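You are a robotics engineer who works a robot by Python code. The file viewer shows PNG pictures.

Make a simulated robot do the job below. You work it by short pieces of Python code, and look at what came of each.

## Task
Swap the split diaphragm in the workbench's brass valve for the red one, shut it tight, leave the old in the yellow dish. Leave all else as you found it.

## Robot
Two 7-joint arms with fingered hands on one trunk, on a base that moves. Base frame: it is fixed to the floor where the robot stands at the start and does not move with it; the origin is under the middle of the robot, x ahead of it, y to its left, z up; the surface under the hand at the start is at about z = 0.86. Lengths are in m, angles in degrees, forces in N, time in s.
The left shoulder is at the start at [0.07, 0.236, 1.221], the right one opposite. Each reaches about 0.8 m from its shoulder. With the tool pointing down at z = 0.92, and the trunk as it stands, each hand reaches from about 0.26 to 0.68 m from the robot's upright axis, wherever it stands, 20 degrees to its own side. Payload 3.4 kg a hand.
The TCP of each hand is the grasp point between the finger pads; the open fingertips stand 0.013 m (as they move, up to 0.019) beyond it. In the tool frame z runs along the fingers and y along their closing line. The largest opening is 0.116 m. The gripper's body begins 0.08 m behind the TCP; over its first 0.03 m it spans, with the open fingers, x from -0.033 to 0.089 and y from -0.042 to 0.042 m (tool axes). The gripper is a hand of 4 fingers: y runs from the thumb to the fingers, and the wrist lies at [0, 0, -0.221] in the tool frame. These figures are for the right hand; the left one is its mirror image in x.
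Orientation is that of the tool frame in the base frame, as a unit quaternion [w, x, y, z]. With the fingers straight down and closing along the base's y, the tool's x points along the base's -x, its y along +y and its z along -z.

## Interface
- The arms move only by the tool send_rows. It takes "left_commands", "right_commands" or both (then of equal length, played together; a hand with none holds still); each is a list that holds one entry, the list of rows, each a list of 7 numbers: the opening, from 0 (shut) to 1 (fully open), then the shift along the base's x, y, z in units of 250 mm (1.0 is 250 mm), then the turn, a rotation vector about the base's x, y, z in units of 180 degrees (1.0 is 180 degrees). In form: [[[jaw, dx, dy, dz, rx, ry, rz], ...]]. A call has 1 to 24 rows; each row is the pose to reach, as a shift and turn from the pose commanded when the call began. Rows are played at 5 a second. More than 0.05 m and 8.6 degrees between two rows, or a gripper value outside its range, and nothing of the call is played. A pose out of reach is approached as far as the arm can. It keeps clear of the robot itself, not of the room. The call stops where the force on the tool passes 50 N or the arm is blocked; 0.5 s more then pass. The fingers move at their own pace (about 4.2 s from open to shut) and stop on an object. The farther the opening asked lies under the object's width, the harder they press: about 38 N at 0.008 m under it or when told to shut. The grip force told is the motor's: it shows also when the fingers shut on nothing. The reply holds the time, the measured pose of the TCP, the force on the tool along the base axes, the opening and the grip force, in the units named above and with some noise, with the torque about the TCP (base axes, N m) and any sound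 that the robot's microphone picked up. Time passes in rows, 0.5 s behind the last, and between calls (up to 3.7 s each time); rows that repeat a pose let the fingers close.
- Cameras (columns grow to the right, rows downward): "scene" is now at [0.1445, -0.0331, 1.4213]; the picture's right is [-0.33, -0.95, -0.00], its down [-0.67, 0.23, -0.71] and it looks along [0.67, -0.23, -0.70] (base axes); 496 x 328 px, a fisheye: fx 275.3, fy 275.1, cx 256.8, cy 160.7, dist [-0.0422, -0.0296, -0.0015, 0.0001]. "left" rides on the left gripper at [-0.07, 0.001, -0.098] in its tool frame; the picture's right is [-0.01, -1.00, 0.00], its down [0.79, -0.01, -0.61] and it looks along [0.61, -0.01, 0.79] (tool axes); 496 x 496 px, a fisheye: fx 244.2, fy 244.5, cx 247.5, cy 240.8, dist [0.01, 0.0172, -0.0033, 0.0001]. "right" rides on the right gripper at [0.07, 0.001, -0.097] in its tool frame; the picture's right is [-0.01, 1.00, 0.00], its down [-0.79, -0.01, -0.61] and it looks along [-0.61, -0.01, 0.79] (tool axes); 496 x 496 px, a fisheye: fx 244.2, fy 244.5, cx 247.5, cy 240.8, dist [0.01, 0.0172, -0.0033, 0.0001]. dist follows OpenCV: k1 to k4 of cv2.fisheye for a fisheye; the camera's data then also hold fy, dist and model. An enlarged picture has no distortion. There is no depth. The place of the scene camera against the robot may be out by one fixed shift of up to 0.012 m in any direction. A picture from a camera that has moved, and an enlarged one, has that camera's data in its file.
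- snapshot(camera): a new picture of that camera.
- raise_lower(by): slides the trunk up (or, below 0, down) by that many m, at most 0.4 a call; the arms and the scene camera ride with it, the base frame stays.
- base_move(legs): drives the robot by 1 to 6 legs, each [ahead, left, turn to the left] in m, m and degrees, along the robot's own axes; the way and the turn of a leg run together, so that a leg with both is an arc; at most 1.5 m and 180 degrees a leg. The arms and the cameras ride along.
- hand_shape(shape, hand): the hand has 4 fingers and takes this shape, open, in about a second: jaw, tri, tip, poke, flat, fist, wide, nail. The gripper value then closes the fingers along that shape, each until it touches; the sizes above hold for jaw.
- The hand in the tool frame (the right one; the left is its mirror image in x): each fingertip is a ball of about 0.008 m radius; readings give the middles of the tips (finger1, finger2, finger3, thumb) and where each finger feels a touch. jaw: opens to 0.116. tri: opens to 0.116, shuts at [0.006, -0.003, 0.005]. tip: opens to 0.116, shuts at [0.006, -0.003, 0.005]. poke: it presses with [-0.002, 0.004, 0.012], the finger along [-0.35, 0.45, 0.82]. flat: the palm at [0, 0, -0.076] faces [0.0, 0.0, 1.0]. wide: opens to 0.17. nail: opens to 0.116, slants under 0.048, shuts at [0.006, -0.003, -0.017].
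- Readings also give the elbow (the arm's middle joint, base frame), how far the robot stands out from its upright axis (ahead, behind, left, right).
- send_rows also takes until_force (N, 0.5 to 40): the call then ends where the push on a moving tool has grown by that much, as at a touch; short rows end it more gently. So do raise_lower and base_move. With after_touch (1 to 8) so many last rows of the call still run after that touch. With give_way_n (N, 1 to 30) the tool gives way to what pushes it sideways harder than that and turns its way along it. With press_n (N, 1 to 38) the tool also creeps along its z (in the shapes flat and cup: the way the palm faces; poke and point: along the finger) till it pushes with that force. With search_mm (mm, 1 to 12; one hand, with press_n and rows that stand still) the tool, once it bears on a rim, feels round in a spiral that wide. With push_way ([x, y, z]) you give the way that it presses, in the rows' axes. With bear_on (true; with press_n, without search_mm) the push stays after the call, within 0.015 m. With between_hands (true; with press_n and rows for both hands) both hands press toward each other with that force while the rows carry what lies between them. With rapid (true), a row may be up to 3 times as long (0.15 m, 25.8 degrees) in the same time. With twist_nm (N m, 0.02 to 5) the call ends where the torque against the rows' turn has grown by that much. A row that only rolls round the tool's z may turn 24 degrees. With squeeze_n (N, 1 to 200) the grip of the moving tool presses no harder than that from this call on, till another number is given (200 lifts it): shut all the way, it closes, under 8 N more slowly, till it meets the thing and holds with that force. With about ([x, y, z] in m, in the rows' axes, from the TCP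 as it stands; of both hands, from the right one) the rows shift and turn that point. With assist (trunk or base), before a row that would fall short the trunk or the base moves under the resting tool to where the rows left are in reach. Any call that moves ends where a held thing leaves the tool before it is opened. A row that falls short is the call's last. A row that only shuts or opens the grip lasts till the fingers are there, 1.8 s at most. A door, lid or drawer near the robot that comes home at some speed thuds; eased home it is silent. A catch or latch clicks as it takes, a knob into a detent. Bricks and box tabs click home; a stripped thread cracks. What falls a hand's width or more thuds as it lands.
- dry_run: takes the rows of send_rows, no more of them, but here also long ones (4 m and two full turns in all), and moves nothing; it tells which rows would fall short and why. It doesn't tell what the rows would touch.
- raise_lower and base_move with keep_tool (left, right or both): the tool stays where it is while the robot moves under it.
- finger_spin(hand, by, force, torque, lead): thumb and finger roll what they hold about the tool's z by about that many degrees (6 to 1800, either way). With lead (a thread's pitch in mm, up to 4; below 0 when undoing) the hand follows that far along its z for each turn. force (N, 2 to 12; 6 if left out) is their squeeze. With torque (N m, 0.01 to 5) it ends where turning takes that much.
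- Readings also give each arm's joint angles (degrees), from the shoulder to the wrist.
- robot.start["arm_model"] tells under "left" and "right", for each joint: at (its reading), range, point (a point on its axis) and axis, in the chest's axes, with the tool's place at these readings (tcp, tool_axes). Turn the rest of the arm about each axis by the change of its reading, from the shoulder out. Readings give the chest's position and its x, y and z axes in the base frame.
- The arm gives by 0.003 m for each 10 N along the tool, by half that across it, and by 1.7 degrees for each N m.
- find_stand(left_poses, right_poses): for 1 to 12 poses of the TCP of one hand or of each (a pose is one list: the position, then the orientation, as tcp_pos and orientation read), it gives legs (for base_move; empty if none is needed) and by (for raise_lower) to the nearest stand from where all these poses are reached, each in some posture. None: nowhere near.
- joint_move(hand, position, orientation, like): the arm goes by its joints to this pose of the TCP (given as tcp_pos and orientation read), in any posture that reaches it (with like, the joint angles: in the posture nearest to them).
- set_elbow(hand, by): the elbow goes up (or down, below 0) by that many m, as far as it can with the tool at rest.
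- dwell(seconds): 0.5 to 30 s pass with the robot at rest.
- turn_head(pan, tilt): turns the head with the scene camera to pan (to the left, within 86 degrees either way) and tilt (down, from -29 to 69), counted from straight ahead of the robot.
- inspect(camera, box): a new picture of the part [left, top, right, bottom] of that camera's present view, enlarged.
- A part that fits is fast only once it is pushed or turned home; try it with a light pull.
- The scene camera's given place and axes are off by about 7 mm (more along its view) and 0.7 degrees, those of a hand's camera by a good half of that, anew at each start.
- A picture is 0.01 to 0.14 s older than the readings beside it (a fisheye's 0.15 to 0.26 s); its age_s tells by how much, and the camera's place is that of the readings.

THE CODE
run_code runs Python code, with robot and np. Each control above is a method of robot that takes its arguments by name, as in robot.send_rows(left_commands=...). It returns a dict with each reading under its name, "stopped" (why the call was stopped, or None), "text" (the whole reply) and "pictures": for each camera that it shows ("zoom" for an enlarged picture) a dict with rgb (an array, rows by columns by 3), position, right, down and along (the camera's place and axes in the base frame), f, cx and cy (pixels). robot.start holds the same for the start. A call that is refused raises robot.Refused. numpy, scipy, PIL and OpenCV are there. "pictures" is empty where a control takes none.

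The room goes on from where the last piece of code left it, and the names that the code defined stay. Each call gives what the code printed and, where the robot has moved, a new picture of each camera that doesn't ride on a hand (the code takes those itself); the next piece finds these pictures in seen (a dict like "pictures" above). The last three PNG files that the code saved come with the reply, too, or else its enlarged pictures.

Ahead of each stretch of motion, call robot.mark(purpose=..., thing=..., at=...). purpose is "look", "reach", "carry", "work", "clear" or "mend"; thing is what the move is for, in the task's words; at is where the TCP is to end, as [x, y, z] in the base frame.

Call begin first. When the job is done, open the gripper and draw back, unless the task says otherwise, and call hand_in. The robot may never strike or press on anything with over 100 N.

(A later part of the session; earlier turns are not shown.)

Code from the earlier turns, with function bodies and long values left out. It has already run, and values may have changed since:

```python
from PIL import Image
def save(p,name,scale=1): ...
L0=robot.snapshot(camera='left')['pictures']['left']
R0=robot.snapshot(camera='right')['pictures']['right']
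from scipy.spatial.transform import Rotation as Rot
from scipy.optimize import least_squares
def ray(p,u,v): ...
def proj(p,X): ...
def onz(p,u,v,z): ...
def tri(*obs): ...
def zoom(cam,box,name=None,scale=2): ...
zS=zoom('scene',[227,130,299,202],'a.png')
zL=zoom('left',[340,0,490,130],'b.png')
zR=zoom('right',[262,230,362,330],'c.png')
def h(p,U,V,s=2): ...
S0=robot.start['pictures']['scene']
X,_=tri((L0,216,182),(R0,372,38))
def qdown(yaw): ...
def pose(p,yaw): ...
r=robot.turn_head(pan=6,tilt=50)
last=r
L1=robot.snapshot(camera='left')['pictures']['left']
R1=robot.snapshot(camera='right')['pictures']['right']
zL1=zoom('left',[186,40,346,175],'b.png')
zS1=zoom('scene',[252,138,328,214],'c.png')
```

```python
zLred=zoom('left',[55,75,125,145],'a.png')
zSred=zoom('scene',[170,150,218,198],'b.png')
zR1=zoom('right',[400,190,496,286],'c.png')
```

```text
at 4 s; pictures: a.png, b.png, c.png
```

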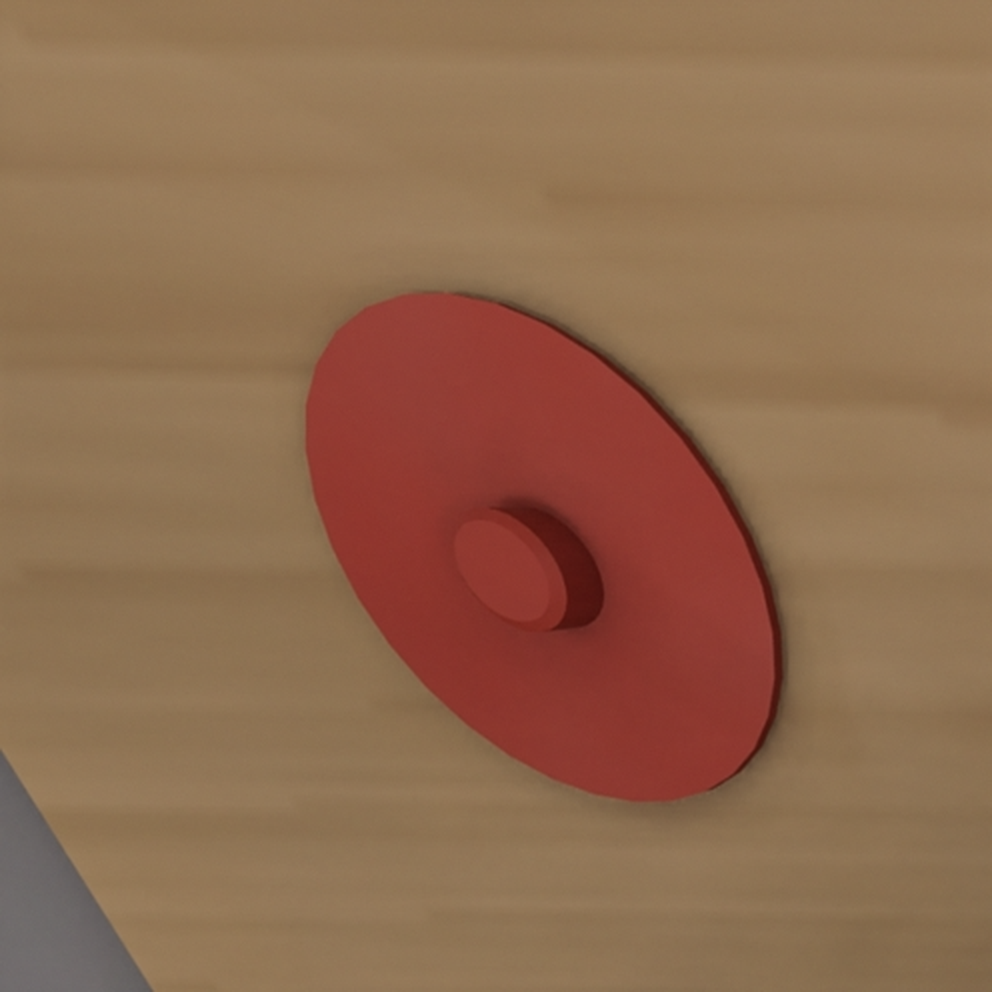

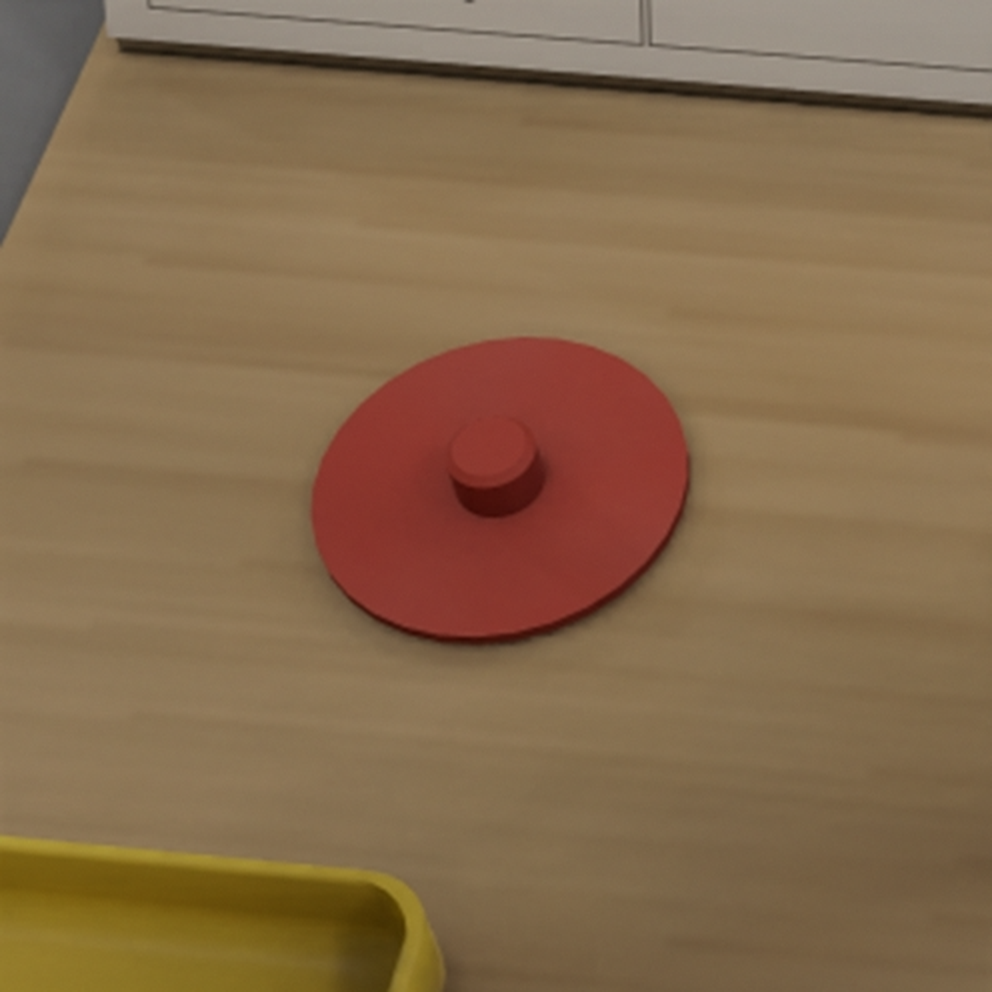

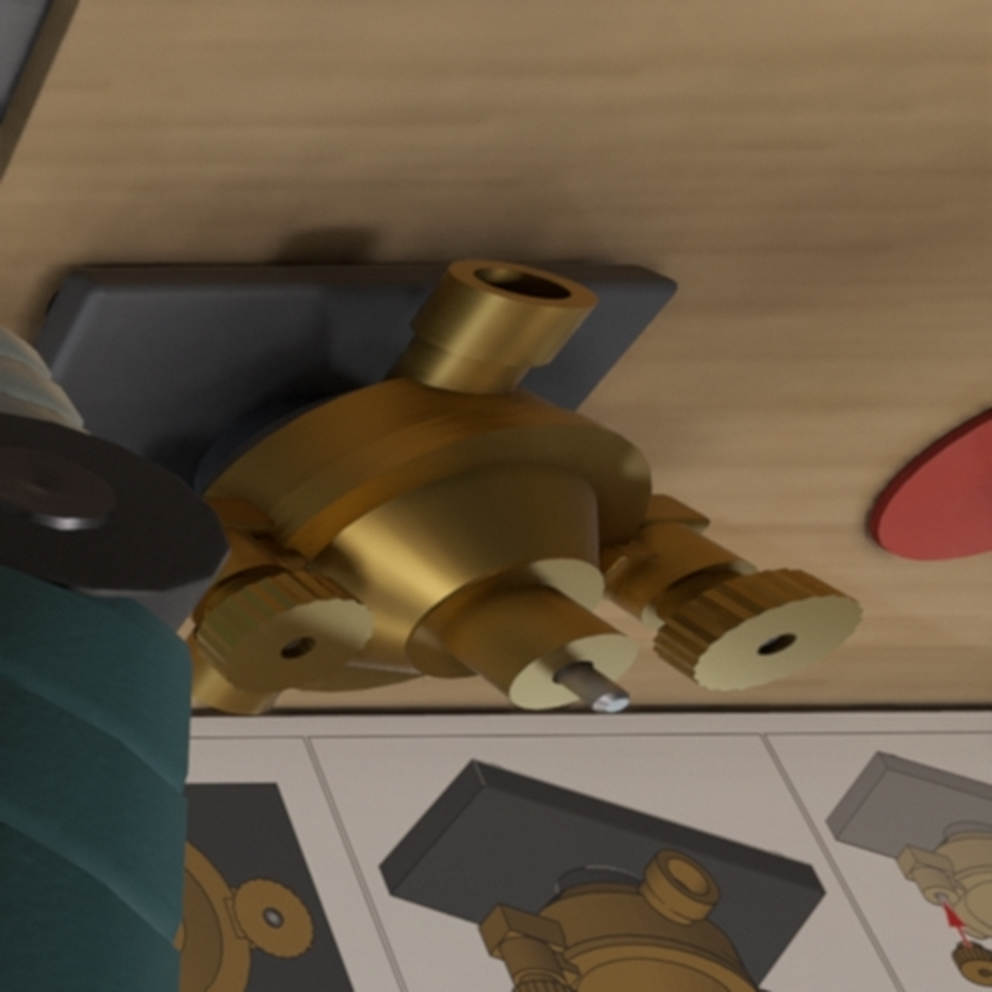

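```python
OBS=[]  # (cam, view id, pic, name, u, v)
def add(cam,view,p,s=2,**pts):
    for n,(U,V) in pts.items():
        _,u,v=h(p,U,V,s); OBS.append((cam,view,p,n,u,v))
add('scene','S0',zS,nL=(194,302),nR=(778,327),pin=(485,241),boss=(485,281),cardi=(851,219))
add('left','L0',zL,nL=(423,353),nR=(678,625),pin=(651,467),boss=(602,486),cardi=(907,153))
add('right','R0',zR,nR=(405,724))
add('left','L1',zL1,nL=(169.5,652),nR=(774,663),pin=(479,675),boss=(475.5,665))
add('scene','S1',zS1,nL=(191,310),nR=(826,360),pin=(515,267),boss=(510.5,304),cardi=(849,158))
add('right','R1',zR1,nL=(777,644),nR=(297,648),pin=(612,704),boss=(574,671))
add('left','L1',zLred,red=(502,570)); add('scene','S1',zSred,red=(492,447))
CAL={c:np.zeros(6) for c in ('scene','left','right')}
def corr(p,c,e=None):
    q=dict(p); Rm=np.c_[p['right'],p['down'],p['along']]
    U,_,Vt=np.linalg.svd(Rm); Rm=U@Vt
    pos=np.array(p['position'])+Rm@c[:3]; R2=Rm@Rot.from_rotvec(c[3:]).as_matrix()
    if e is not None:
        pos=pos+e[:3]; R2=Rot.from_rotvec(e[3:]).as_matrix()@R2
    q['position']=pos;q['right'],q['down'],q['along']=R2.T
    return q
KNOWN=[] # (name, dir, value, sigma)
FIX={}
def bundle(show=True):
    global PTS,VE
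    names=sorted({o[3] for o in OBS if o[3] not in FIX}); views=sorted({o[1] for o in OBS}); cams=list(CAL)
    X0=[]
    for n in names:
        ob=[(o[2],o[4],o[5]) for o in OBS if o[3]==n]
        X0.append(tri(*ob)[0] if len(ob)>1 else onz(*ob[0],0.9))
    x0=np.r_[np.zeros(18),np.zeros(6*len(views)),np.zeros(3),np.ravel(X0)]
    def un(x):
        return dict(zip(cams,x[:18].reshape(3,6))),dict(zip(views,x[18:18+6*len(views)].reshape(-1,6))),x[18+6*len(views):21+6*len(views)],dict(zip(names,x[21+6*len(views):].reshape(-1,3)))
    def res(x):
        C,E,st,P=un(x); out=[]
        for cam,view,p,n,u,v in OBS:
            e=E[view].copy()
            if view in('S0','L0','R0'): e[:3]+=st
            if n in FIX: e=None
            o,d=ray(corr(p,C[cam],e),u,v); X=FIX[n] if n in FIX else P[n]
            out+=list(np.cross(X-o,d)/(0.0006 if n in FIX else 0.00025))
        for c in cams:
            s=(0.005,0.009) if c=='scene' else (0.0025,0.005)
            out+=list(C[c][:3]/s[0])+list(C[c][3:]/s[1])
        for v in views: out+=list(E[v][:3]/0.0005)+list(E[v][3:]/0.001)
        out+=list(st/np.array([0.003,0.003,0.0003]))
        for n,d,val,s in KNOWN: out.append((P[n]@d-val)/s)
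        if 'nL' in P and 'nR' in P: out.append((P['nL'][2]-P['nR'][2])/0.0003)
        return np.array(out)
    s=least_squares(res,x0,x_scale=0.001); C,E,st,P=un(s.x)
    cov=np.linalg.inv(s.jac.T@s.jac); sd=un(np.sqrt(np.diag(cov)))
    CAL.update(C); PTS=P; VE=E
    if show:
        print('cost',s.cost,'stand',st)
        for c in cams: print(c,C[c],sd[0][c])
        for n in names: print(n,P[n],sd[3][n])
bundle()
d=PTS['nL']-PTS['nR']; print(np.linalg.norm(d),np.degrees(np.arctan2(d[1],d[0]))-90)
c=corr(zL1,CAL['left'],VE['L1'])
def dia(c,a,b,z): return np.linalg.norm(onz(*h(c,*a),z)-onz(*h(c,*b),z))
print('nut',dia(c,(86,650),(252,652),PTS['nL'][2]),'hole',dia(c,(150,652),(189,652),PTS['nL'][2]),'boss',dia(c,(407,663),(543,665),PTS['boss'][2]),'flange',dia(c,(253,620),(680,625),0.925))
c=corr(zSred,CAL['scene'],VE['S1']); print('red',dia(c,(313,490),(688,480),0.867),dia(c,(448,457),(539,452),0.876))
def height(c,XY,U,V):
    o,d=ray(*h(c,U,V)); t=(np.array(XY[:2])-o[:2])@d[:2]/(d[:2]@d[:2]); return (o+t*d)[2]
print('red disc top z',height(c,PTS['red'],500,484))
```

```text
cost 6.4985113576406315 stand [-0.0014  0.0014 -0.    ]
scene [-0.0003 -0.0011  0.0052 -0.0046 -0.0086  0.004 ] [0.0031 0.0025 0.0027 0.0038 0.0048 0.0033]
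left [ 0.0002  0.0007 -0.0009  0.0004  0.0032  0.0002] [0.0018 0.002  0.0019 0.0041 0.0029 0.0033]
right [ 0.0007  0.0001  0.0005 -0.0012 -0.0018  0.0014] [0.0019 0.0018 0.0019 0.0044 0.0036 0.0031]
boss [ 0.6038 -0.1982  0.9673] [0.0022 0.0017 0.0023]
cardi [ 0.6864 -0.3128  0.8779] [0.0029 0.0023 0.003 ]
nL [ 0.6242 -0.1496  0.9591] [0.0023 0.0018 0.0023]
nR [ 0.5835 -0.2469  0.9592] [0.0021 0.0017 0.0023]
pin [ 0.6041 -0.1983  0.9764] [0.0022 0.0017 0.0022]
red [0.7104 0.0136 0.8813] [0.0029 0.0025 0.0029]
0.10551367354050538 -22.73747257058102
nut 0.028743834573457964 hole 0.00676376983467729 boss 0.022851306307636585 flange 0.08434356670804152
red 0.06865401746293232 0.01642847692642571
red disc top z 0.8704310442622419
at 4 s; pictures: none, as the robot has not moved
```

```python
A_=np.array([np.cos(np.radians(-22.7)),np.sin(np.radians(-22.7)),0]); L_=np.array([-A_[1],A_[0],0]); Z_=np.array([0,0,1.])
def Rq(q): return Rot.from_quat([q[1],q[2],q[3],q[0]])
def Rd(yaw): return Rq(qdown(yaw))
CMD={s:dict(p=np.array(last[s+'_tcp_pos'],float),R=Rd(-22.45),g=1.0) for s in('left','right')}
def show(r,sides=('left','right')):
    global last; last=r
    keep=('tcp_pos','orientation','force','moment','opening','finger_force','fingertips','joint')
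    for l in r['text'].split('\n'):
        k=l.split(':')[0]
        if k.startswith(('chest','stands','head pan','robot x')) or k.endswith(('_elbow','_shape')): continue
        if k.startswith(('left_','right_')) and k.split('_')[0] not in sides: continue
        print(l)
    print('STOPPED:',r['stopped'])
def path(side,pts,R=None,g=None,n=None,v=0.035,turn=(0,1),gr=(0,0),blend=0.02):
    """poses along a rounded polyline, eased at both ends"""
    c=CMD[side]; P=np.array([c['p']]+[np.array(p,float) for p in pts])
    Q=[P[0]]
    for i in range(1,len(P)-1):
        a=P[i-1]-P[i];b=P[i+1]-P[i];la=np.linalg.norm(a);lb=np.linalg.norm(b)
        p0=P[i]+a/la*min(blend,la/2);p2=P[i]+b/lb*min(blend,lb/2)
        for t in np.linspace(0,1,12): Q.append((1-t)**2*p0+2*t*(1-t)*P[i]+t*t*p2)
    Q.append(P[-1]); Q=np.array(Q); s=np.r_[0,np.cumsum(np.linalg.norm(np.diff(Q,axis=0),axis=1))]
    rv=np.zeros(3) if R is None else (R*c['R'].inv()).as_rotvec()
    if n is None: n=int(min(24,max(2,np.ceil(s[-1]*1.35/v),np.ceil(np.degrees(np.linalg.norm(rv))*1.35/8.2/(turn[1]-turn[0])))))
    tt=np.linspace(0,1,201); vel=np.minimum(1,np.minimum(tt,1-tt)/0.25); e=np.cumsum(vel); e=(e-e[0])/(e[-1]-e[0])
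    rows=[]
    for i in range(1,n+1):
        u=np.interp(i/n,tt,e); p=np.array([np.interp(u*s[-1],s,Q[:,k]) for k in range(3)])
        w=np.interp(np.clip((i/n-turn[0])/(turn[1]-turn[0]),0,1),tt,e)
        if g is None: gg=c['g']
        else:
            k=float(i/n>gr[0]) if gr[1]<=gr[0] else np.clip((i/n-gr[0])/(gr[1]-gr[0]),0,1); gg=c['g']+(g-c['g'])*k
        rows.append([float(x) for x in [gg,*((p-c['p'])/0.25),*(rv*w/np.pi)]])
    return rows
def still(side,n,g=None): return [[float(CMD[side]['g'] if g is None else g),0,0,0,0,0,0] for _ in range(n)]
LOG=[]
def go(left=None,right=None,quiet=False,**kw):
    rs={k:v for k,v in (('left',left),('right',right)) if v is not None}
    n=max(len(v) for v in rs.values())
    rs={k:v+[v[-1]]*(n-len(v)) for k,v in rs.items()}
    r=robot.send_rows(**{k+'_commands':[v] for k,v in rs.items()},**kw); LOG.append(r)
    for k,v in rs.items():
        c=CMD[k]; e=np.array(v[-1]); c['g']=e[0]
        if r['stopped'] or any(x in kw for x in('press_n','give_way_n','about')):
            c['p']=np.array(r[k+'_tcp_pos'],float)
            if np.linalg.norm(e[4:])>0 or 'give_way_n' in kw: c['R']=Rq(r[k+'_orientation'])
        else:
            c['p']=c['p']+e[1:4]*0.25; c['R']=Rot.from_rotvec(e[4:]*np.pi)*c['R']
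    global last; last=r
    if not quiet or r['stopped']: show(r,tuple(rs))
    for k in rs: print(k,'cmd',CMD[k]['p'],'meas-cmd',np.array(r[k+'_tcp_pos'])-CMD[k]['p'])
    return r
def dry(left=None,right=None):
    rs={k:v for k,v in (('left',left),('right',right)) if v is not None}
    n=max(len(v) for v in rs.values())
    print(robot.dry_run(**{k+'_commands':[v+[v[-1]]*(n-len(v))] for k,v in rs.items()})['text'])
def mark(purpose,thing,at): robot.mark(purpose=purpose,thing=thing,at=[round(float(x),4) for x in at])
def G(w): return w/0.116
YAW=67.3; RW=Rd(YAW)
PIN={'left':np.array([-0.006,-0.003,0.005]),'right':np.array([0.006,-0.003,0.005])}
tgt=PTS['nL']+Z_*0.03-RW.apply(PIN['left'])
rows=path('left',[tgt],R=RW,g=G(0.05)); print(len(rows)); dry(left=rows)
for nm,p in dict(red=PTS['red'],valve=PTS['boss']-Z_*0.04,dish=np.array([0.6,0.11,0.89]),park=PTS['nL']+L_*0.07-A_*0.08-Z_*0.08).items():
    print(nm); dry(left=path('left',[p+Z_*0.1,p],R=RW,n=20))
dry(right=path('right',[PTS['nR']-L_*0.08],R=RW,n=20))
print(robot.snapshot(camera='left').keys())
```

```text
15
every row is in reach
left fingertips at the last pose, as now bent (base frame): [[0.565, -0.11, 0.989], [0.55, -0.145, 0.989], [0.672, -0.196, 0.989], [0.686, -0.16, 0.989]]
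red
every row is in reach
left fingertips at the last pose, as now bent (base frame): [[0.656, 0.058, 0.876], [0.641, 0.023, 0.876], [0.763, -0.028, 0.876], [0.778, 0.007, 0.876]]
valve
every row is in reach
left fingertips at the last pose, as now bent (base frame): [[0.549, -0.154, 0.922], [0.535, -0.189, 0.922], [0.656, -0.24, 0.922], [0.671, -0.205, 0.922]]
dish
every row is in reach
left fingertips at the last pose, as now bent (base frame): [[0.545, 0.154, 0.885], [0.531, 0.119, 0.885], [0.653, 0.068, 0.885], [0.667, 0.104, 0.885]]
park
every row is in reach
left fingertips at the last pose, as now bent (base frame): [[0.523, -0.01, 0.874], [0.508, -0.045, 0.874], [0.63, -0.096, 0.874], [0.645, -0.061, 0.874]]
right hand would fall short: row 17, 18, 19, 20 (row 17: joint 1, 2 at its end (1 is at the shoulder); short by 0.007 m and 2.0 degrees; another posture of the arm reaches the last pose; with assist the robot looks for a place from which the rows are in reach)
right fingertips at the last pose, as now bent (base frame): [[0.483, -0.312, 0.954], [0.497, -0.277, 0.954], [0.619, -0.327, 0.954], [0.605, -0.362, 0.954]]
dict_keys(['stopped', 'text', 'taken', 'pictures'])
at 4 s; pictures: scene
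```

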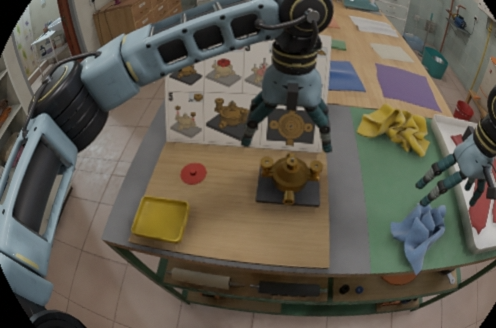

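```python
for yaw in (-22.7,22,45,67.3,-67,-112.7):
    for nm,pts in dict(nut=[PTS['nR']+Z_*0.05,PTS['nR']],boss=[PTS['boss']+Z_*0.06,PTS['boss']]).items():
        print(yaw,nm,robot.dry_run(right_commands=[path('right',pts,R=Rd(yaw),n=20)])['text'].split('\n')[0])
AM=robot.start['arm_model']
def fk(side,q,r=None,full=False):
    r=r or last; m=AM[side]; T=np.eye(4); pts=[]
    for i in range(7):
        a=np.array(m['axis'][i]);a=a/np.linalg.norm(a);p=np.array(m['point'][i]);R=Rot.from_rotvec(a*np.radians(q[i]-m['at'][i])).as_matrix()
        pts.append((T@np.r_[p,1])[:3])
        M=np.eye(4);M[:3,:3]=R;M[:3,3]=p-R@p;T=T@M
    C=np.array(r['chest axes']).T;o=np.array(r['chest position'])
    p=C@(T@np.r_[m['tcp'],1])[:3]+o;R=C@T[:3,:3]@np.array(m['tool_axes']).T
    return (p,Rot.from_matrix(R),[C@x+o for x in pts]) if full else (p,Rot.from_matrix(R))
def ik(side,p,R,q0,w=2e-5):
    lo,hi=np.array(AM[side]['range']).T
    def f(q):
        pp,RR=fk(side,q); return np.r_[pp-p,0.3*(RR*R.inv()).as_rotvec(),w*(q-q0)]
    s=least_squares(f,np.clip(q0,lo+1,hi-1),bounds=(lo,hi)); return s.x,np.linalg.norm(s.fun[:6])
print(fk('right',last['right_joint angles'])[0],last['right_tcp_pos'])
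for q0 in (last['right_joint angles'],[75,15,-70,85,-80,100,60],[75,15,70,85,80,-100,0],[60,30,70,85,80,-100,0]):
    q,e=ik('right',PTS['nR'],RW,np.array(q0,float)); print(q,e,fk('right',q,full=True)[2][3])
```

```text
-22.7 nut right hand would fall short: row 13, 14, 15, 16, 17, 18, 19, 20 (row 13: joint 1, 2 at its end (1 is at the shoulder); short by 0.014 m and 0.0 degrees; the last pose is in reach with the trunk moved by -0.05 m; with assist the robot looks for a place from which the rows are in reach)
-22.7 boss right hand would fall short: row 12, 13, 14, 15, 16, 17, 18, 19, 20 (row 12: joint 1, 2 at its end (1 is at the shoulder); short by 0.024 m and 0.0 degrees; the last pose is in reach with the trunk moved by 0.2 m; with assist the robot looks for a place from which the rows are in reach)
22 nut right hand would fall short: row 13, 14, 15, 16, 17, 18, 19, 20 (row 13: joint 1, 2 at its end (1 is at the shoulder); short by 0.015 m and 2.0 degrees; the last pose is in reach with the trunk moved by -0.05 m; with assist the robot looks for a place from which the rows are in reach)
22 boss right hand would fall short: row 12, 13, 14, 15, 16, 17, 18, 19, 20 (row 12: joint 1, 2 at its end (1 is at the shoulder); short by 0.024 m and 3.0 degrees; the last pose is in reach with the trunk moved by 0.15 m; with assist the robot looks for a place from which the rows are in reach)
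45 nut right hand would fall short: row 13, 14, 15, 16, 17, 18, 19, 20 (row 13: joint 1, 2 at its end (1 is at the shoulder); short by 0.015 m and 3.0 degrees; the last pose is in reach with the trunk moved by -0.05 m; with assist the robot looks for a place from which the rows are in reach)
45 boss right hand would fall short: row 12, 13, 14, 15, 16, 17, 18, 19, 20 (row 12: joint 1, 2 at its end (1 is at the shoulder); short by 0.024 m and 4.0 degrees; the last pose is in reach with the trunk moved by 0.15 m; with assist the robot looks for a place from which the rows are in reach)
67.3 nut right hand would fall short: row 13, 14, 15, 16, 17, 18, 19, 20 (row 13: joint 1, 2 at its end (1 is at the shoulder); short by 0.015 m and 4.0 degrees; the last pose is in reach with the trunk moved by -0.05 m; with assist the robot looks for a place from which the rows are in reach)
67.3 boss right hand would fall short: row 12, 13, 14, 15, 16, 17, 18, 19, 20 (row 12: joint 1, 2 at its end (1 is at the shoulder); short by 0.024 m and 6.0 degrees; the last pose is in reach with the trunk moved by 0.15 m; with assist the robot looks for a place from which the rows are in reach)
-67 nut right hand would fall short: row 13, 14, 15, 16, 17, 18, 19, 20 (row 13: joint 1, 2 at its end (1 is at the shoulder); short by 0.014 m and 2.0 degrees; the last pose is in reach with the trunk moved by -0.05 m; with assist the robot looks for a place from which the rows are in reach)
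-67 boss right hand would fall short: row 12, 13, 14, 15, 16, 17, 18, 19, 20 (row 12: joint 1, 2 at its end (1 is at the shoulder); short by 0.024 m and 3.0 degrees; the last pose is in reach with the trunk moved by 0.15 m; with assist the robot looks for a place from which the rows are in reach)
-112.7 nut right hand would fall short: row 13, 14, 15, 16, 17, 18, 19, 20 (row 13: joint 1, 2 at its end (1 is at the shoulder); short by 0.014 m and 4.0 degrees; the last pose is in reach with the trunk moved by -0.05 m; with assist the robot looks for a place from which the rows are in reach)
-112.7 boss right hand would fall short: row 12, 13, 14, 15, 16, 17, 18, 19, 20 (row 12: joint 1, 2 at its end (1 is at the shoulder); short by 0.024 m and 6.0 degrees; the last pose is in reach with the trunk moved by 0.15 m; with assist the robot looks for a place from which the rows are in reach)
[ 0.3819 -0.4306  1.0477] [0.386, -0.4321, 1.0474]
[ -66.      147.       56.6423  101.1124  106.4309  -61.0268 -120.5983] 0.06538192777148662 [ 0.2716 -0.4333  1.3047]
[  77.8571   22.5358  -80.3358   81.3529 -101.8337   93.1277   57.8292] 1.8471087239148403e-06 [ 0.3193 -0.3985  1.1698]
[  56.5004   12.831   -49.1594   81.3996   49.8556 -111.5332 -131.2702] 1.4668397945509132e-05 [ 0.314  -0.354   1.0863]
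[  36.1463  -23.        3.7592   83.2918  -21.4775 -115.      172.    ] 0.07198200179777212 [ 0.3094 -0.1955  1.0336]
at 4 s; pictures: scene
```

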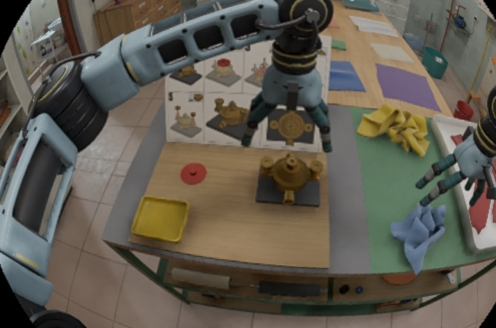

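```python
tgt=PTS['nL']+Z_*0.03-RW.apply(PIN['left'])
mark('reach','left nut of the brass valve',tgt-Z_*0.035)
r=robot.hand_shape(shape='tip',hand='left'); show(r,('left',))
r=go(left=path('left',[tgt],R=RW,g=G(0.046)))
def snap(name='c.png'):
    p=robot.snapshot(camera='left')['pictures']['left']
    if name: save(p,name,2)
    return p
def zat(cam,X,half,name=None):
    p=robot.snapshot(camera=cam)['pictures'][cam]; u,v=proj(corr(p,CAL[cam]),X)[0]; H,W=p['rgb'].shape[:2]
    u=np.clip(u,half,W-half); v=np.clip(v,half,H-half)
    return zoom(cam,[round(u-half),round(v-half),round(u+half),round(v+half)],name)
L2=snap('a.png'); r2=r
zL2=zat('left',(PTS['nL']+PTS['boss'])/2,95,'b.png')
zS2=zat('scene',PTS['nL']+Z_*0.02-L_*0.02,42,'c.png')
```

```text
clock: 4.5
left_tcp_pos: [0.5754, -0.1672, 1.0821]
left_orientation: [-0.001, 0.195, 0.981, 0.001]
left_force: [0.4, -0.1, 0.4]
left_moment: [-0.02, 0.01, -0.01]
left_opening: 0.116
left_finger_force: 0.1
left_fingertips: [[-0.0196, 0.0656, 0.0046], [0.019, 0.0661, 0.0043], [0.019, -0.0659, 0.0055], [-0.0188, -0.0657, 0.0048]]
left_joint angles: [93.6, 12.0, -79.7, 81.2, -88.3, 101.4, -20.3]
trunk travel left (down, up): [-0.728, 0.212]
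STOPPED: None
clock: 8.6
left_tcp_pos: [0.6175, -0.1529, 0.9935]
left_orientation: [0.0, -0.556, 0.831, 0.004]
left_force: [0.4, -0.1, -0.5]
left_moment: [-0.03, 0.01, -0.05]
left_opening: 0.0459
left_finger_force: 0.1
left_fingertips: [[-0.0189, 0.0307, 0.0052], [0.0194, 0.0308, 0.0059], [0.0185, -0.0306, 0.0049], [-0.0196, -0.0304, 0.0043]]
left_joint angles: [85.5, 15.3, -84.7, 77.6, -95.1, 93.2, 61.9]
left joints allow a turn about the tool's z of: [230.0, -110.0]
trunk travel left (down, up): [-0.728, 0.212]
STOPPED: None
left cmd [ 0.6192 -0.154   0.9941] meas-cmd [-0.0017  0.0011 -0.0006]
at 9 s; pictures: scene, a.png, b.png, c.png
```

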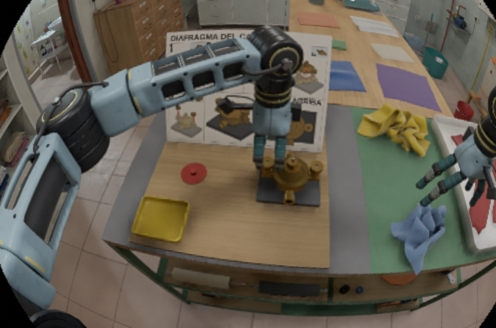

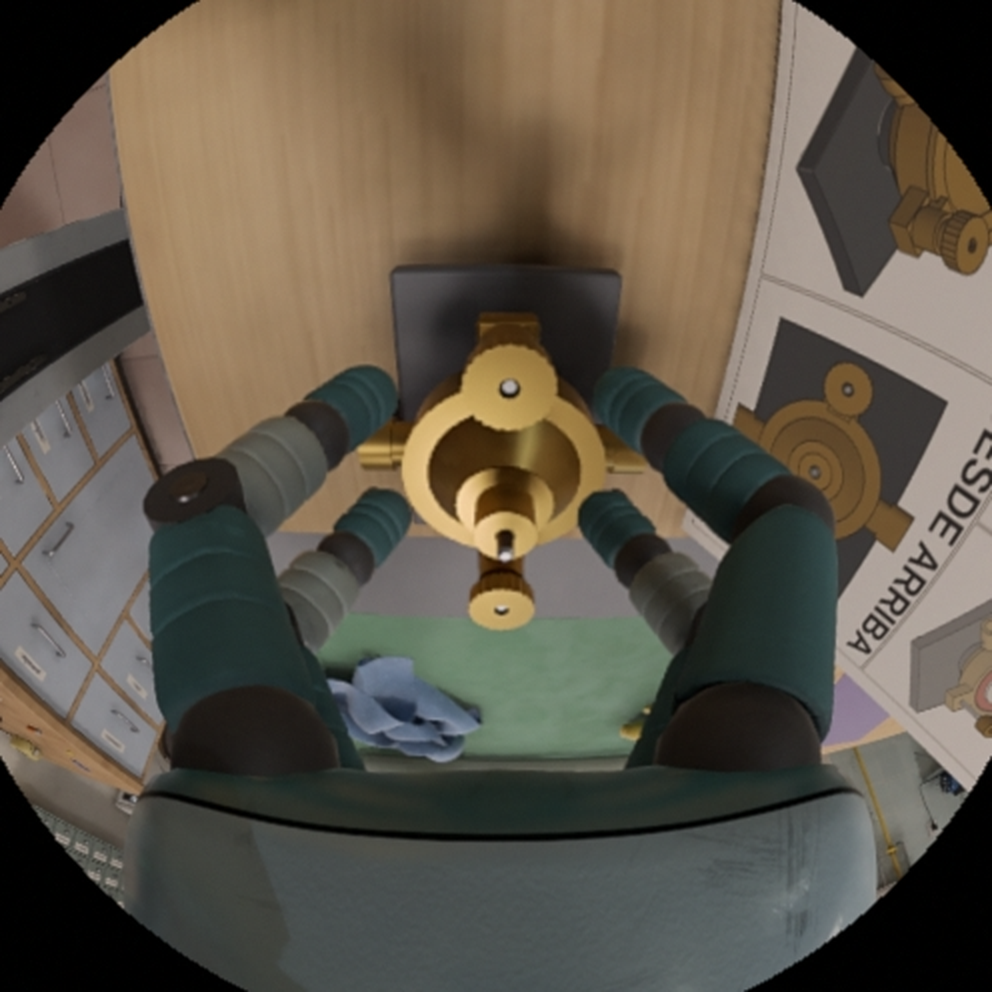

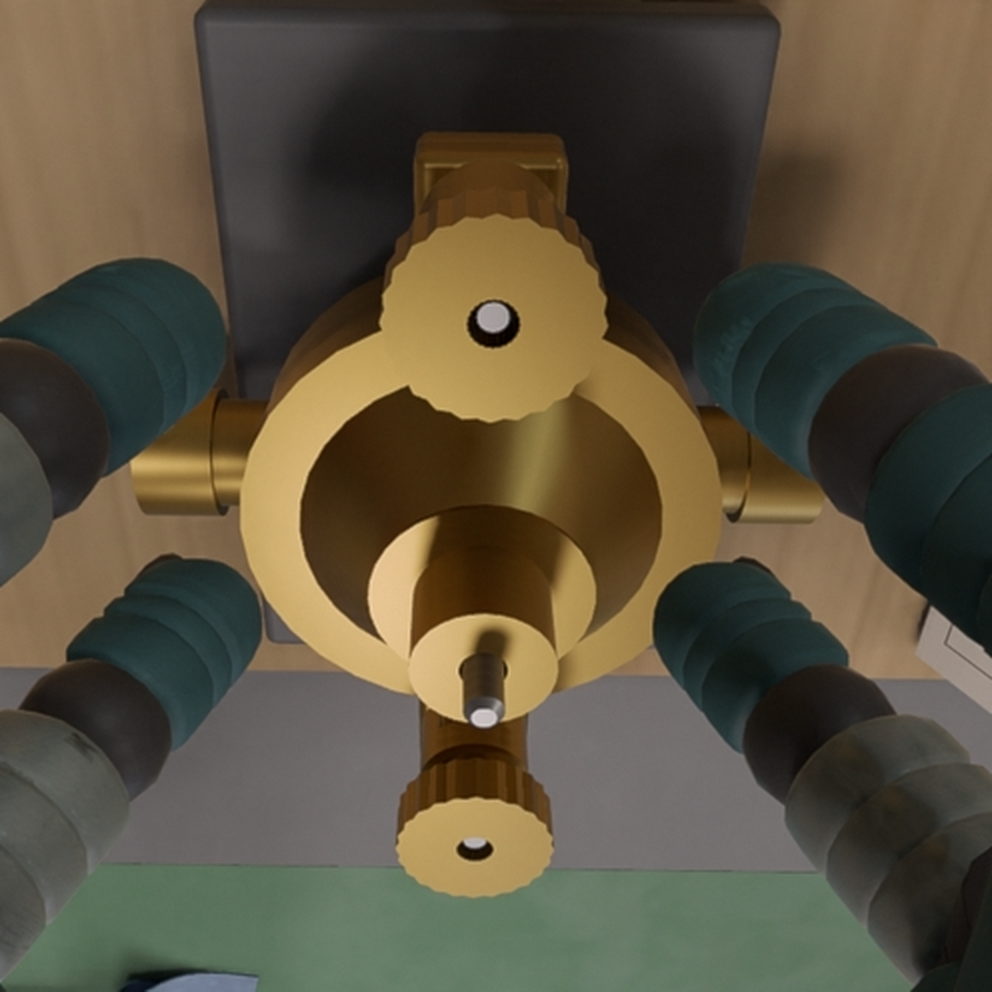

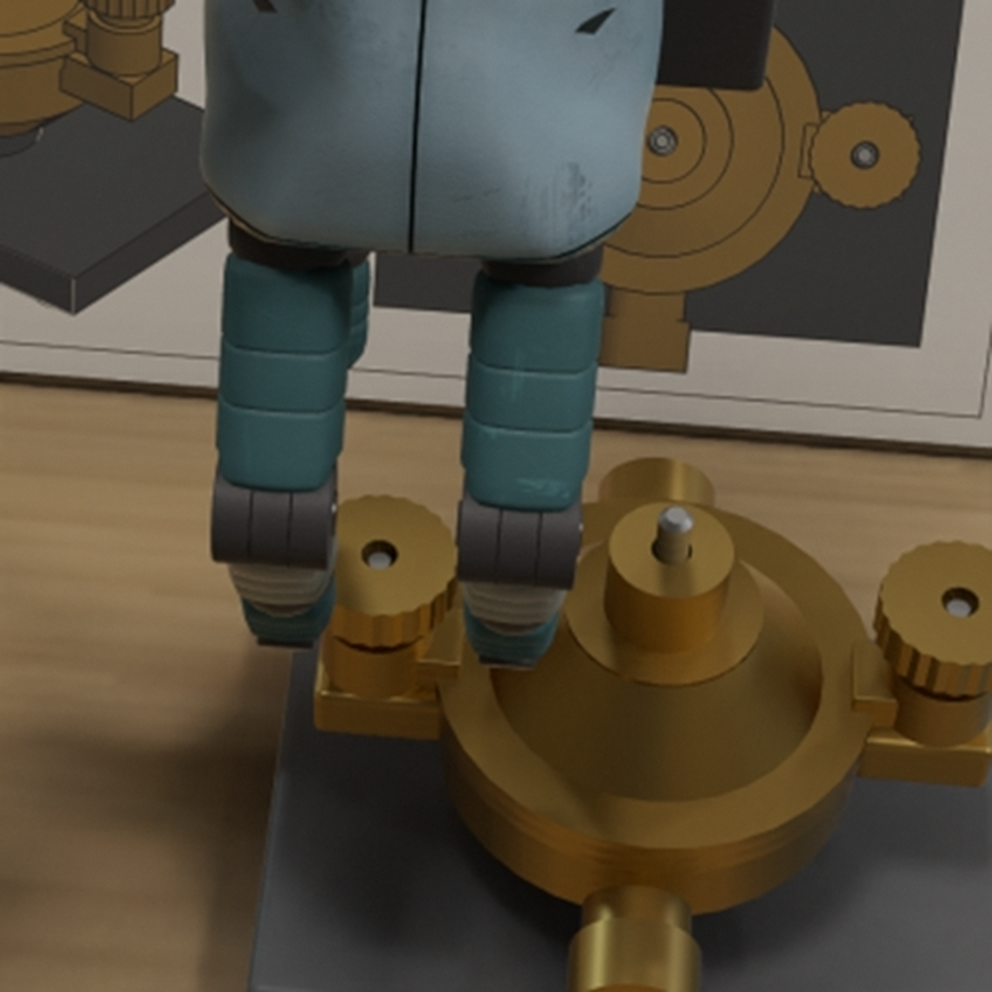

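```python
print(r2['left_shape'], [k for k in r2.keys()])
add('left','L2',zL2,nL=(494,323),nR=(475,849),pin=(484,718),boss=(483.5,671))
add('scene','S2',zS2,nL=(379,554),nR=(960,601),pin=(676,516),boss=(672,549),cardi=(980,416))
bundle()
def tool(r,side='left'): return np.array(r[side+'_tcp_pos']),Rq(r[side+'_orientation'])
def onx(c,r,U,V,x):
    p,R=tool(r); o,d=ray(*h(c,U,V)); o=R.inv().apply(o-p); d=R.inv().apply(d); return o+d*(x-o[0])/d[0]
c=corr(L2,CAL['left'])
for n,(U,V,x) in dict(tip1=(368,395,-.019),j1=(315,430,-.019),k1=(187,490,-.030),tipT=(625,398,-.019),jT=(675,433,-.019),tip2=(387,513,.019),j2=(345,553,.019),tip3=(603,514,.019),j3=(641,556,.019)).items(): print(n,onx(c,r2,U,V,x))
c=corr(zL2,CAL['left'])
for n,(U,V,x) in dict(e1=(227,340,-.019),eT=(695,345,-.019),e2=(263,620,.019),e3=(654,622,.019)).items(): print(n,onx(c,r2,U,V,x))
zR2=zat('right',PTS['nL']+Z_*0.04,48,'a.png')
c=corr(zS2,CAL['scene'],VE['S2'])
print('cone top z',height(c,PTS['boss'],663,606),'dia',dia(c,(563,600),(763,612),0.95))
print('flange z',height(c,PTS['boss'],657,670))
fr=PTS['nL']-A_*0.014
print('nut front top/bottom',height(c,fr,378,618),height(c,fr,378,646))
```

```text
tip ['stopped', 'text', 'clock', 'left_tcp_pos', 'left_orientation', 'left_force', 'left_moment', 'left_opening', 'left_finger_force', 'left_shape', 'left_fingertips', 'left_joint angles', 'left_elbow', 'right_tcp_pos', 'right_orientation', 'right_force', 'right_moment', 'right_opening', 'right_finger_force', 'right_shape', 'right_fingertips', 'right_joint angles', 'right_elbow', "left joints allow a turn about the tool's z of", 'trunk travel left (down, up)', 'robot x, y, heading', 'stands out', 'chest position', 'chest axes', 'head pan, tilt', 'pictures']
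cost 8.961991947705952 stand [-0.0015  0.001   0.    ]
scene [ 0.0005 -0.0015  0.0066 -0.0043 -0.0095  0.0043] [0.0026 0.0023 0.0024 0.0033 0.0045 0.003 ]
left [ 0.0008  0.0004 -0.0011  0.0002  0.0029  0.0002] [0.0007 0.0013 0.0015 0.003  0.0028 0.003 ]
right [ 0.0007  0.0004  0.0006 -0.0017 -0.0022  0.0019] [0.0017 0.0017 0.0018 0.0043 0.0034 0.003 ]
boss [ 0.604  -0.1989  0.9679] [0.0006 0.0007 0.002 ]
cardi [ 0.6862 -0.3129  0.8788] [0.0014 0.0017 0.0026]
nL [ 0.6244 -0.1504  0.9597] [0.0006 0.0006 0.0021]
nR [ 0.5836 -0.2475  0.9597] [0.0007 0.0009 0.0021]
pin [ 0.6041 -0.199   0.9771] [0.0006 0.0007 0.002 ]
red [0.7103 0.0124 0.8821] [0.0011 0.0011 0.0025]
tip1 [-0.019   0.029   0.0035]
j1 [-0.019   0.0374 -0.012 ]
k1 [-0.03    0.0462 -0.0465]
tipT [-0.019  -0.0314  0.0026]
jT [-0.019  -0.0391 -0.0126]
tip2 [0.019  0.0293 0.0051]
j2 [ 0.019   0.0381 -0.011 ]
tip3 [ 0.019  -0.0317  0.0049]
j3 [ 0.019  -0.0392 -0.0118]
e1 [-0.019   0.0213  0.0018]
eT [-0.019  -0.0238  0.0012]
e2 [0.019  0.0218 0.0041]
e3 [ 0.019  -0.0245  0.0039]
cone top z 0.9513272958307726 dia 0.036822298680387736
flange z 0.9319431529355051
nut front top/bottom 0.9585260045212914 0.9502235540569146
at 9 s; pictures: a.png
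```

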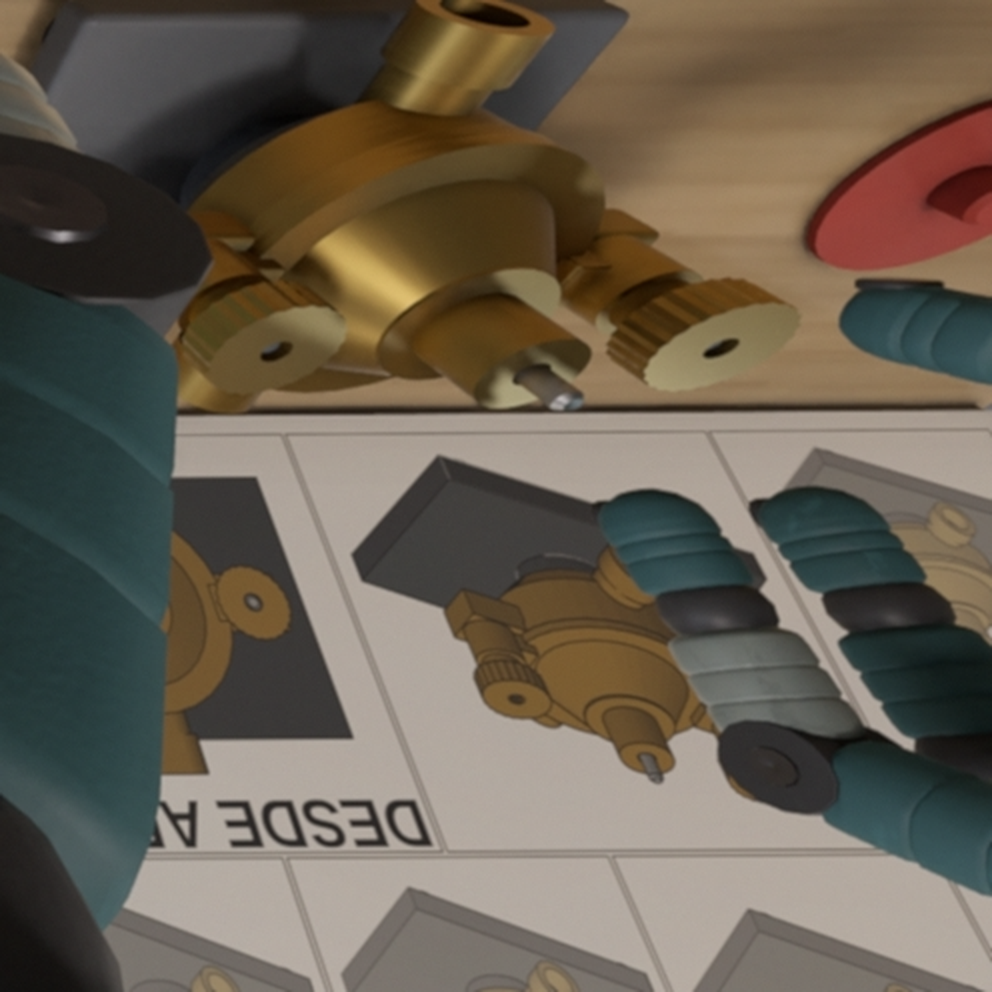

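```python
p,R=tool(r2)
for n,t,uv in (('f1',[-.019,.0306,.005],(368,392)),('fT',[-.019,-.0306,.005],(625,395)),('f2',[.019,.0306,.005],(387,513)),('f3',[.019,-.0306,.005],(603,515))):
    FIX[n]=p+R.apply(t); add('left','L2',L2,**{n:uv})
bundle()
def intool(r,X): 
    p,R=tool(r); return R.inv().apply(X-p)
c=corr(zL2,CAL['left']); Xn=onz(*h(c,494,323),PTS['nL'][2]); print('nut',Xn,intool(r2,Xn))
def err(): return np.array(last['left_tcp_pos'])-CMD['left']['p']
tgt=np.r_[(Xn[:2]+PTS['nL'][:2])/2,PTS['nL'][2]+0.0005]
mark('reach','left nut of the brass valve',tgt)
r=go(left=path('left',[tgt-err()*np.array([.7,.7,0])+Z_*0.015,tgt-err()*np.array([.7,.7,0])],g=G(0.02),n=6),until_force=5)
r3=r; print('tgt',tgt)
zL3=zat('left',PTS['nL']-L_*0.01,85,'a.png')
zS3=zat('scene',PTS['nL']-L_*0.02,30,'b.png')
zR3=zat('right',PTS['nL'],40,'c.png')
```

```text
cost 11.021617137956907 stand [-0.0015  0.0007  0.    ]
scene [-0.0002 -0.0016  0.0071 -0.0052 -0.0095  0.0035] [0.0026 0.002  0.0021 0.0033 0.0045 0.003 ]
left [-0.0003  0.0001 -0.001  -0.0015  0.0037  0.0005] [0.0005 0.0005 0.0008 0.0029 0.0027 0.0027]
right [ 0.0017  0.0003  0.0006 -0.0018 -0.0017  0.0011] [0.0015 0.0015 0.0016 0.0042 0.0034 0.0029]
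boss [ 0.6037 -0.198   0.968 ] [0.0005 0.0006 0.0009]
cardi [ 0.6856 -0.3117  0.8792] [0.0012 0.0016 0.0017]
nL [ 0.6241 -0.1496  0.9598] [0.0005 0.0005 0.001 ]
nR [ 0.5834 -0.2466  0.9598] [0.0006 0.0007 0.0009]
pin [ 0.6039 -0.1981  0.9771] [0.0005 0.0006 0.0009]
red [0.7096 0.013  0.8822] [0.001  0.001  0.0016]
nut [ 0.6236 -0.1499  0.9598] [-0.005  -0.0047  0.0337]
clock: 10.5
left_tcp_pos: [0.6238, -0.1491, 0.9606]
left_orientation: [0.0, -0.556, 0.831, 0.004]
left_force: [0.2, -0.5, 0.3]
left_moment: [0.01, -0.01, -0.02]
left_opening: 0.019
left_finger_force: 0.1
left_fingertips: [[-0.0195, 0.0187, 0.0049], [0.0195, 0.0179, 0.0051], [0.0189, -0.0178, 0.0055], [-0.0182, -0.0187, 0.0055]]
left_joint angles: [82.7, 15.7, -86.5, 76.6, -97.2, 90.0, 60.6]
left joints allow a turn about the tool's z of: [230.0, -110.0]
trunk travel left (down, up): [-0.728, 0.212]
STOPPED: None
left cmd [ 0.625  -0.1505  0.9603] meas-cmd [-0.0012  0.0014  0.0003]
tgt [ 0.6238 -0.1497  0.9603]
at 11 s; pictures: scene, a.png, b.png, c.png
```

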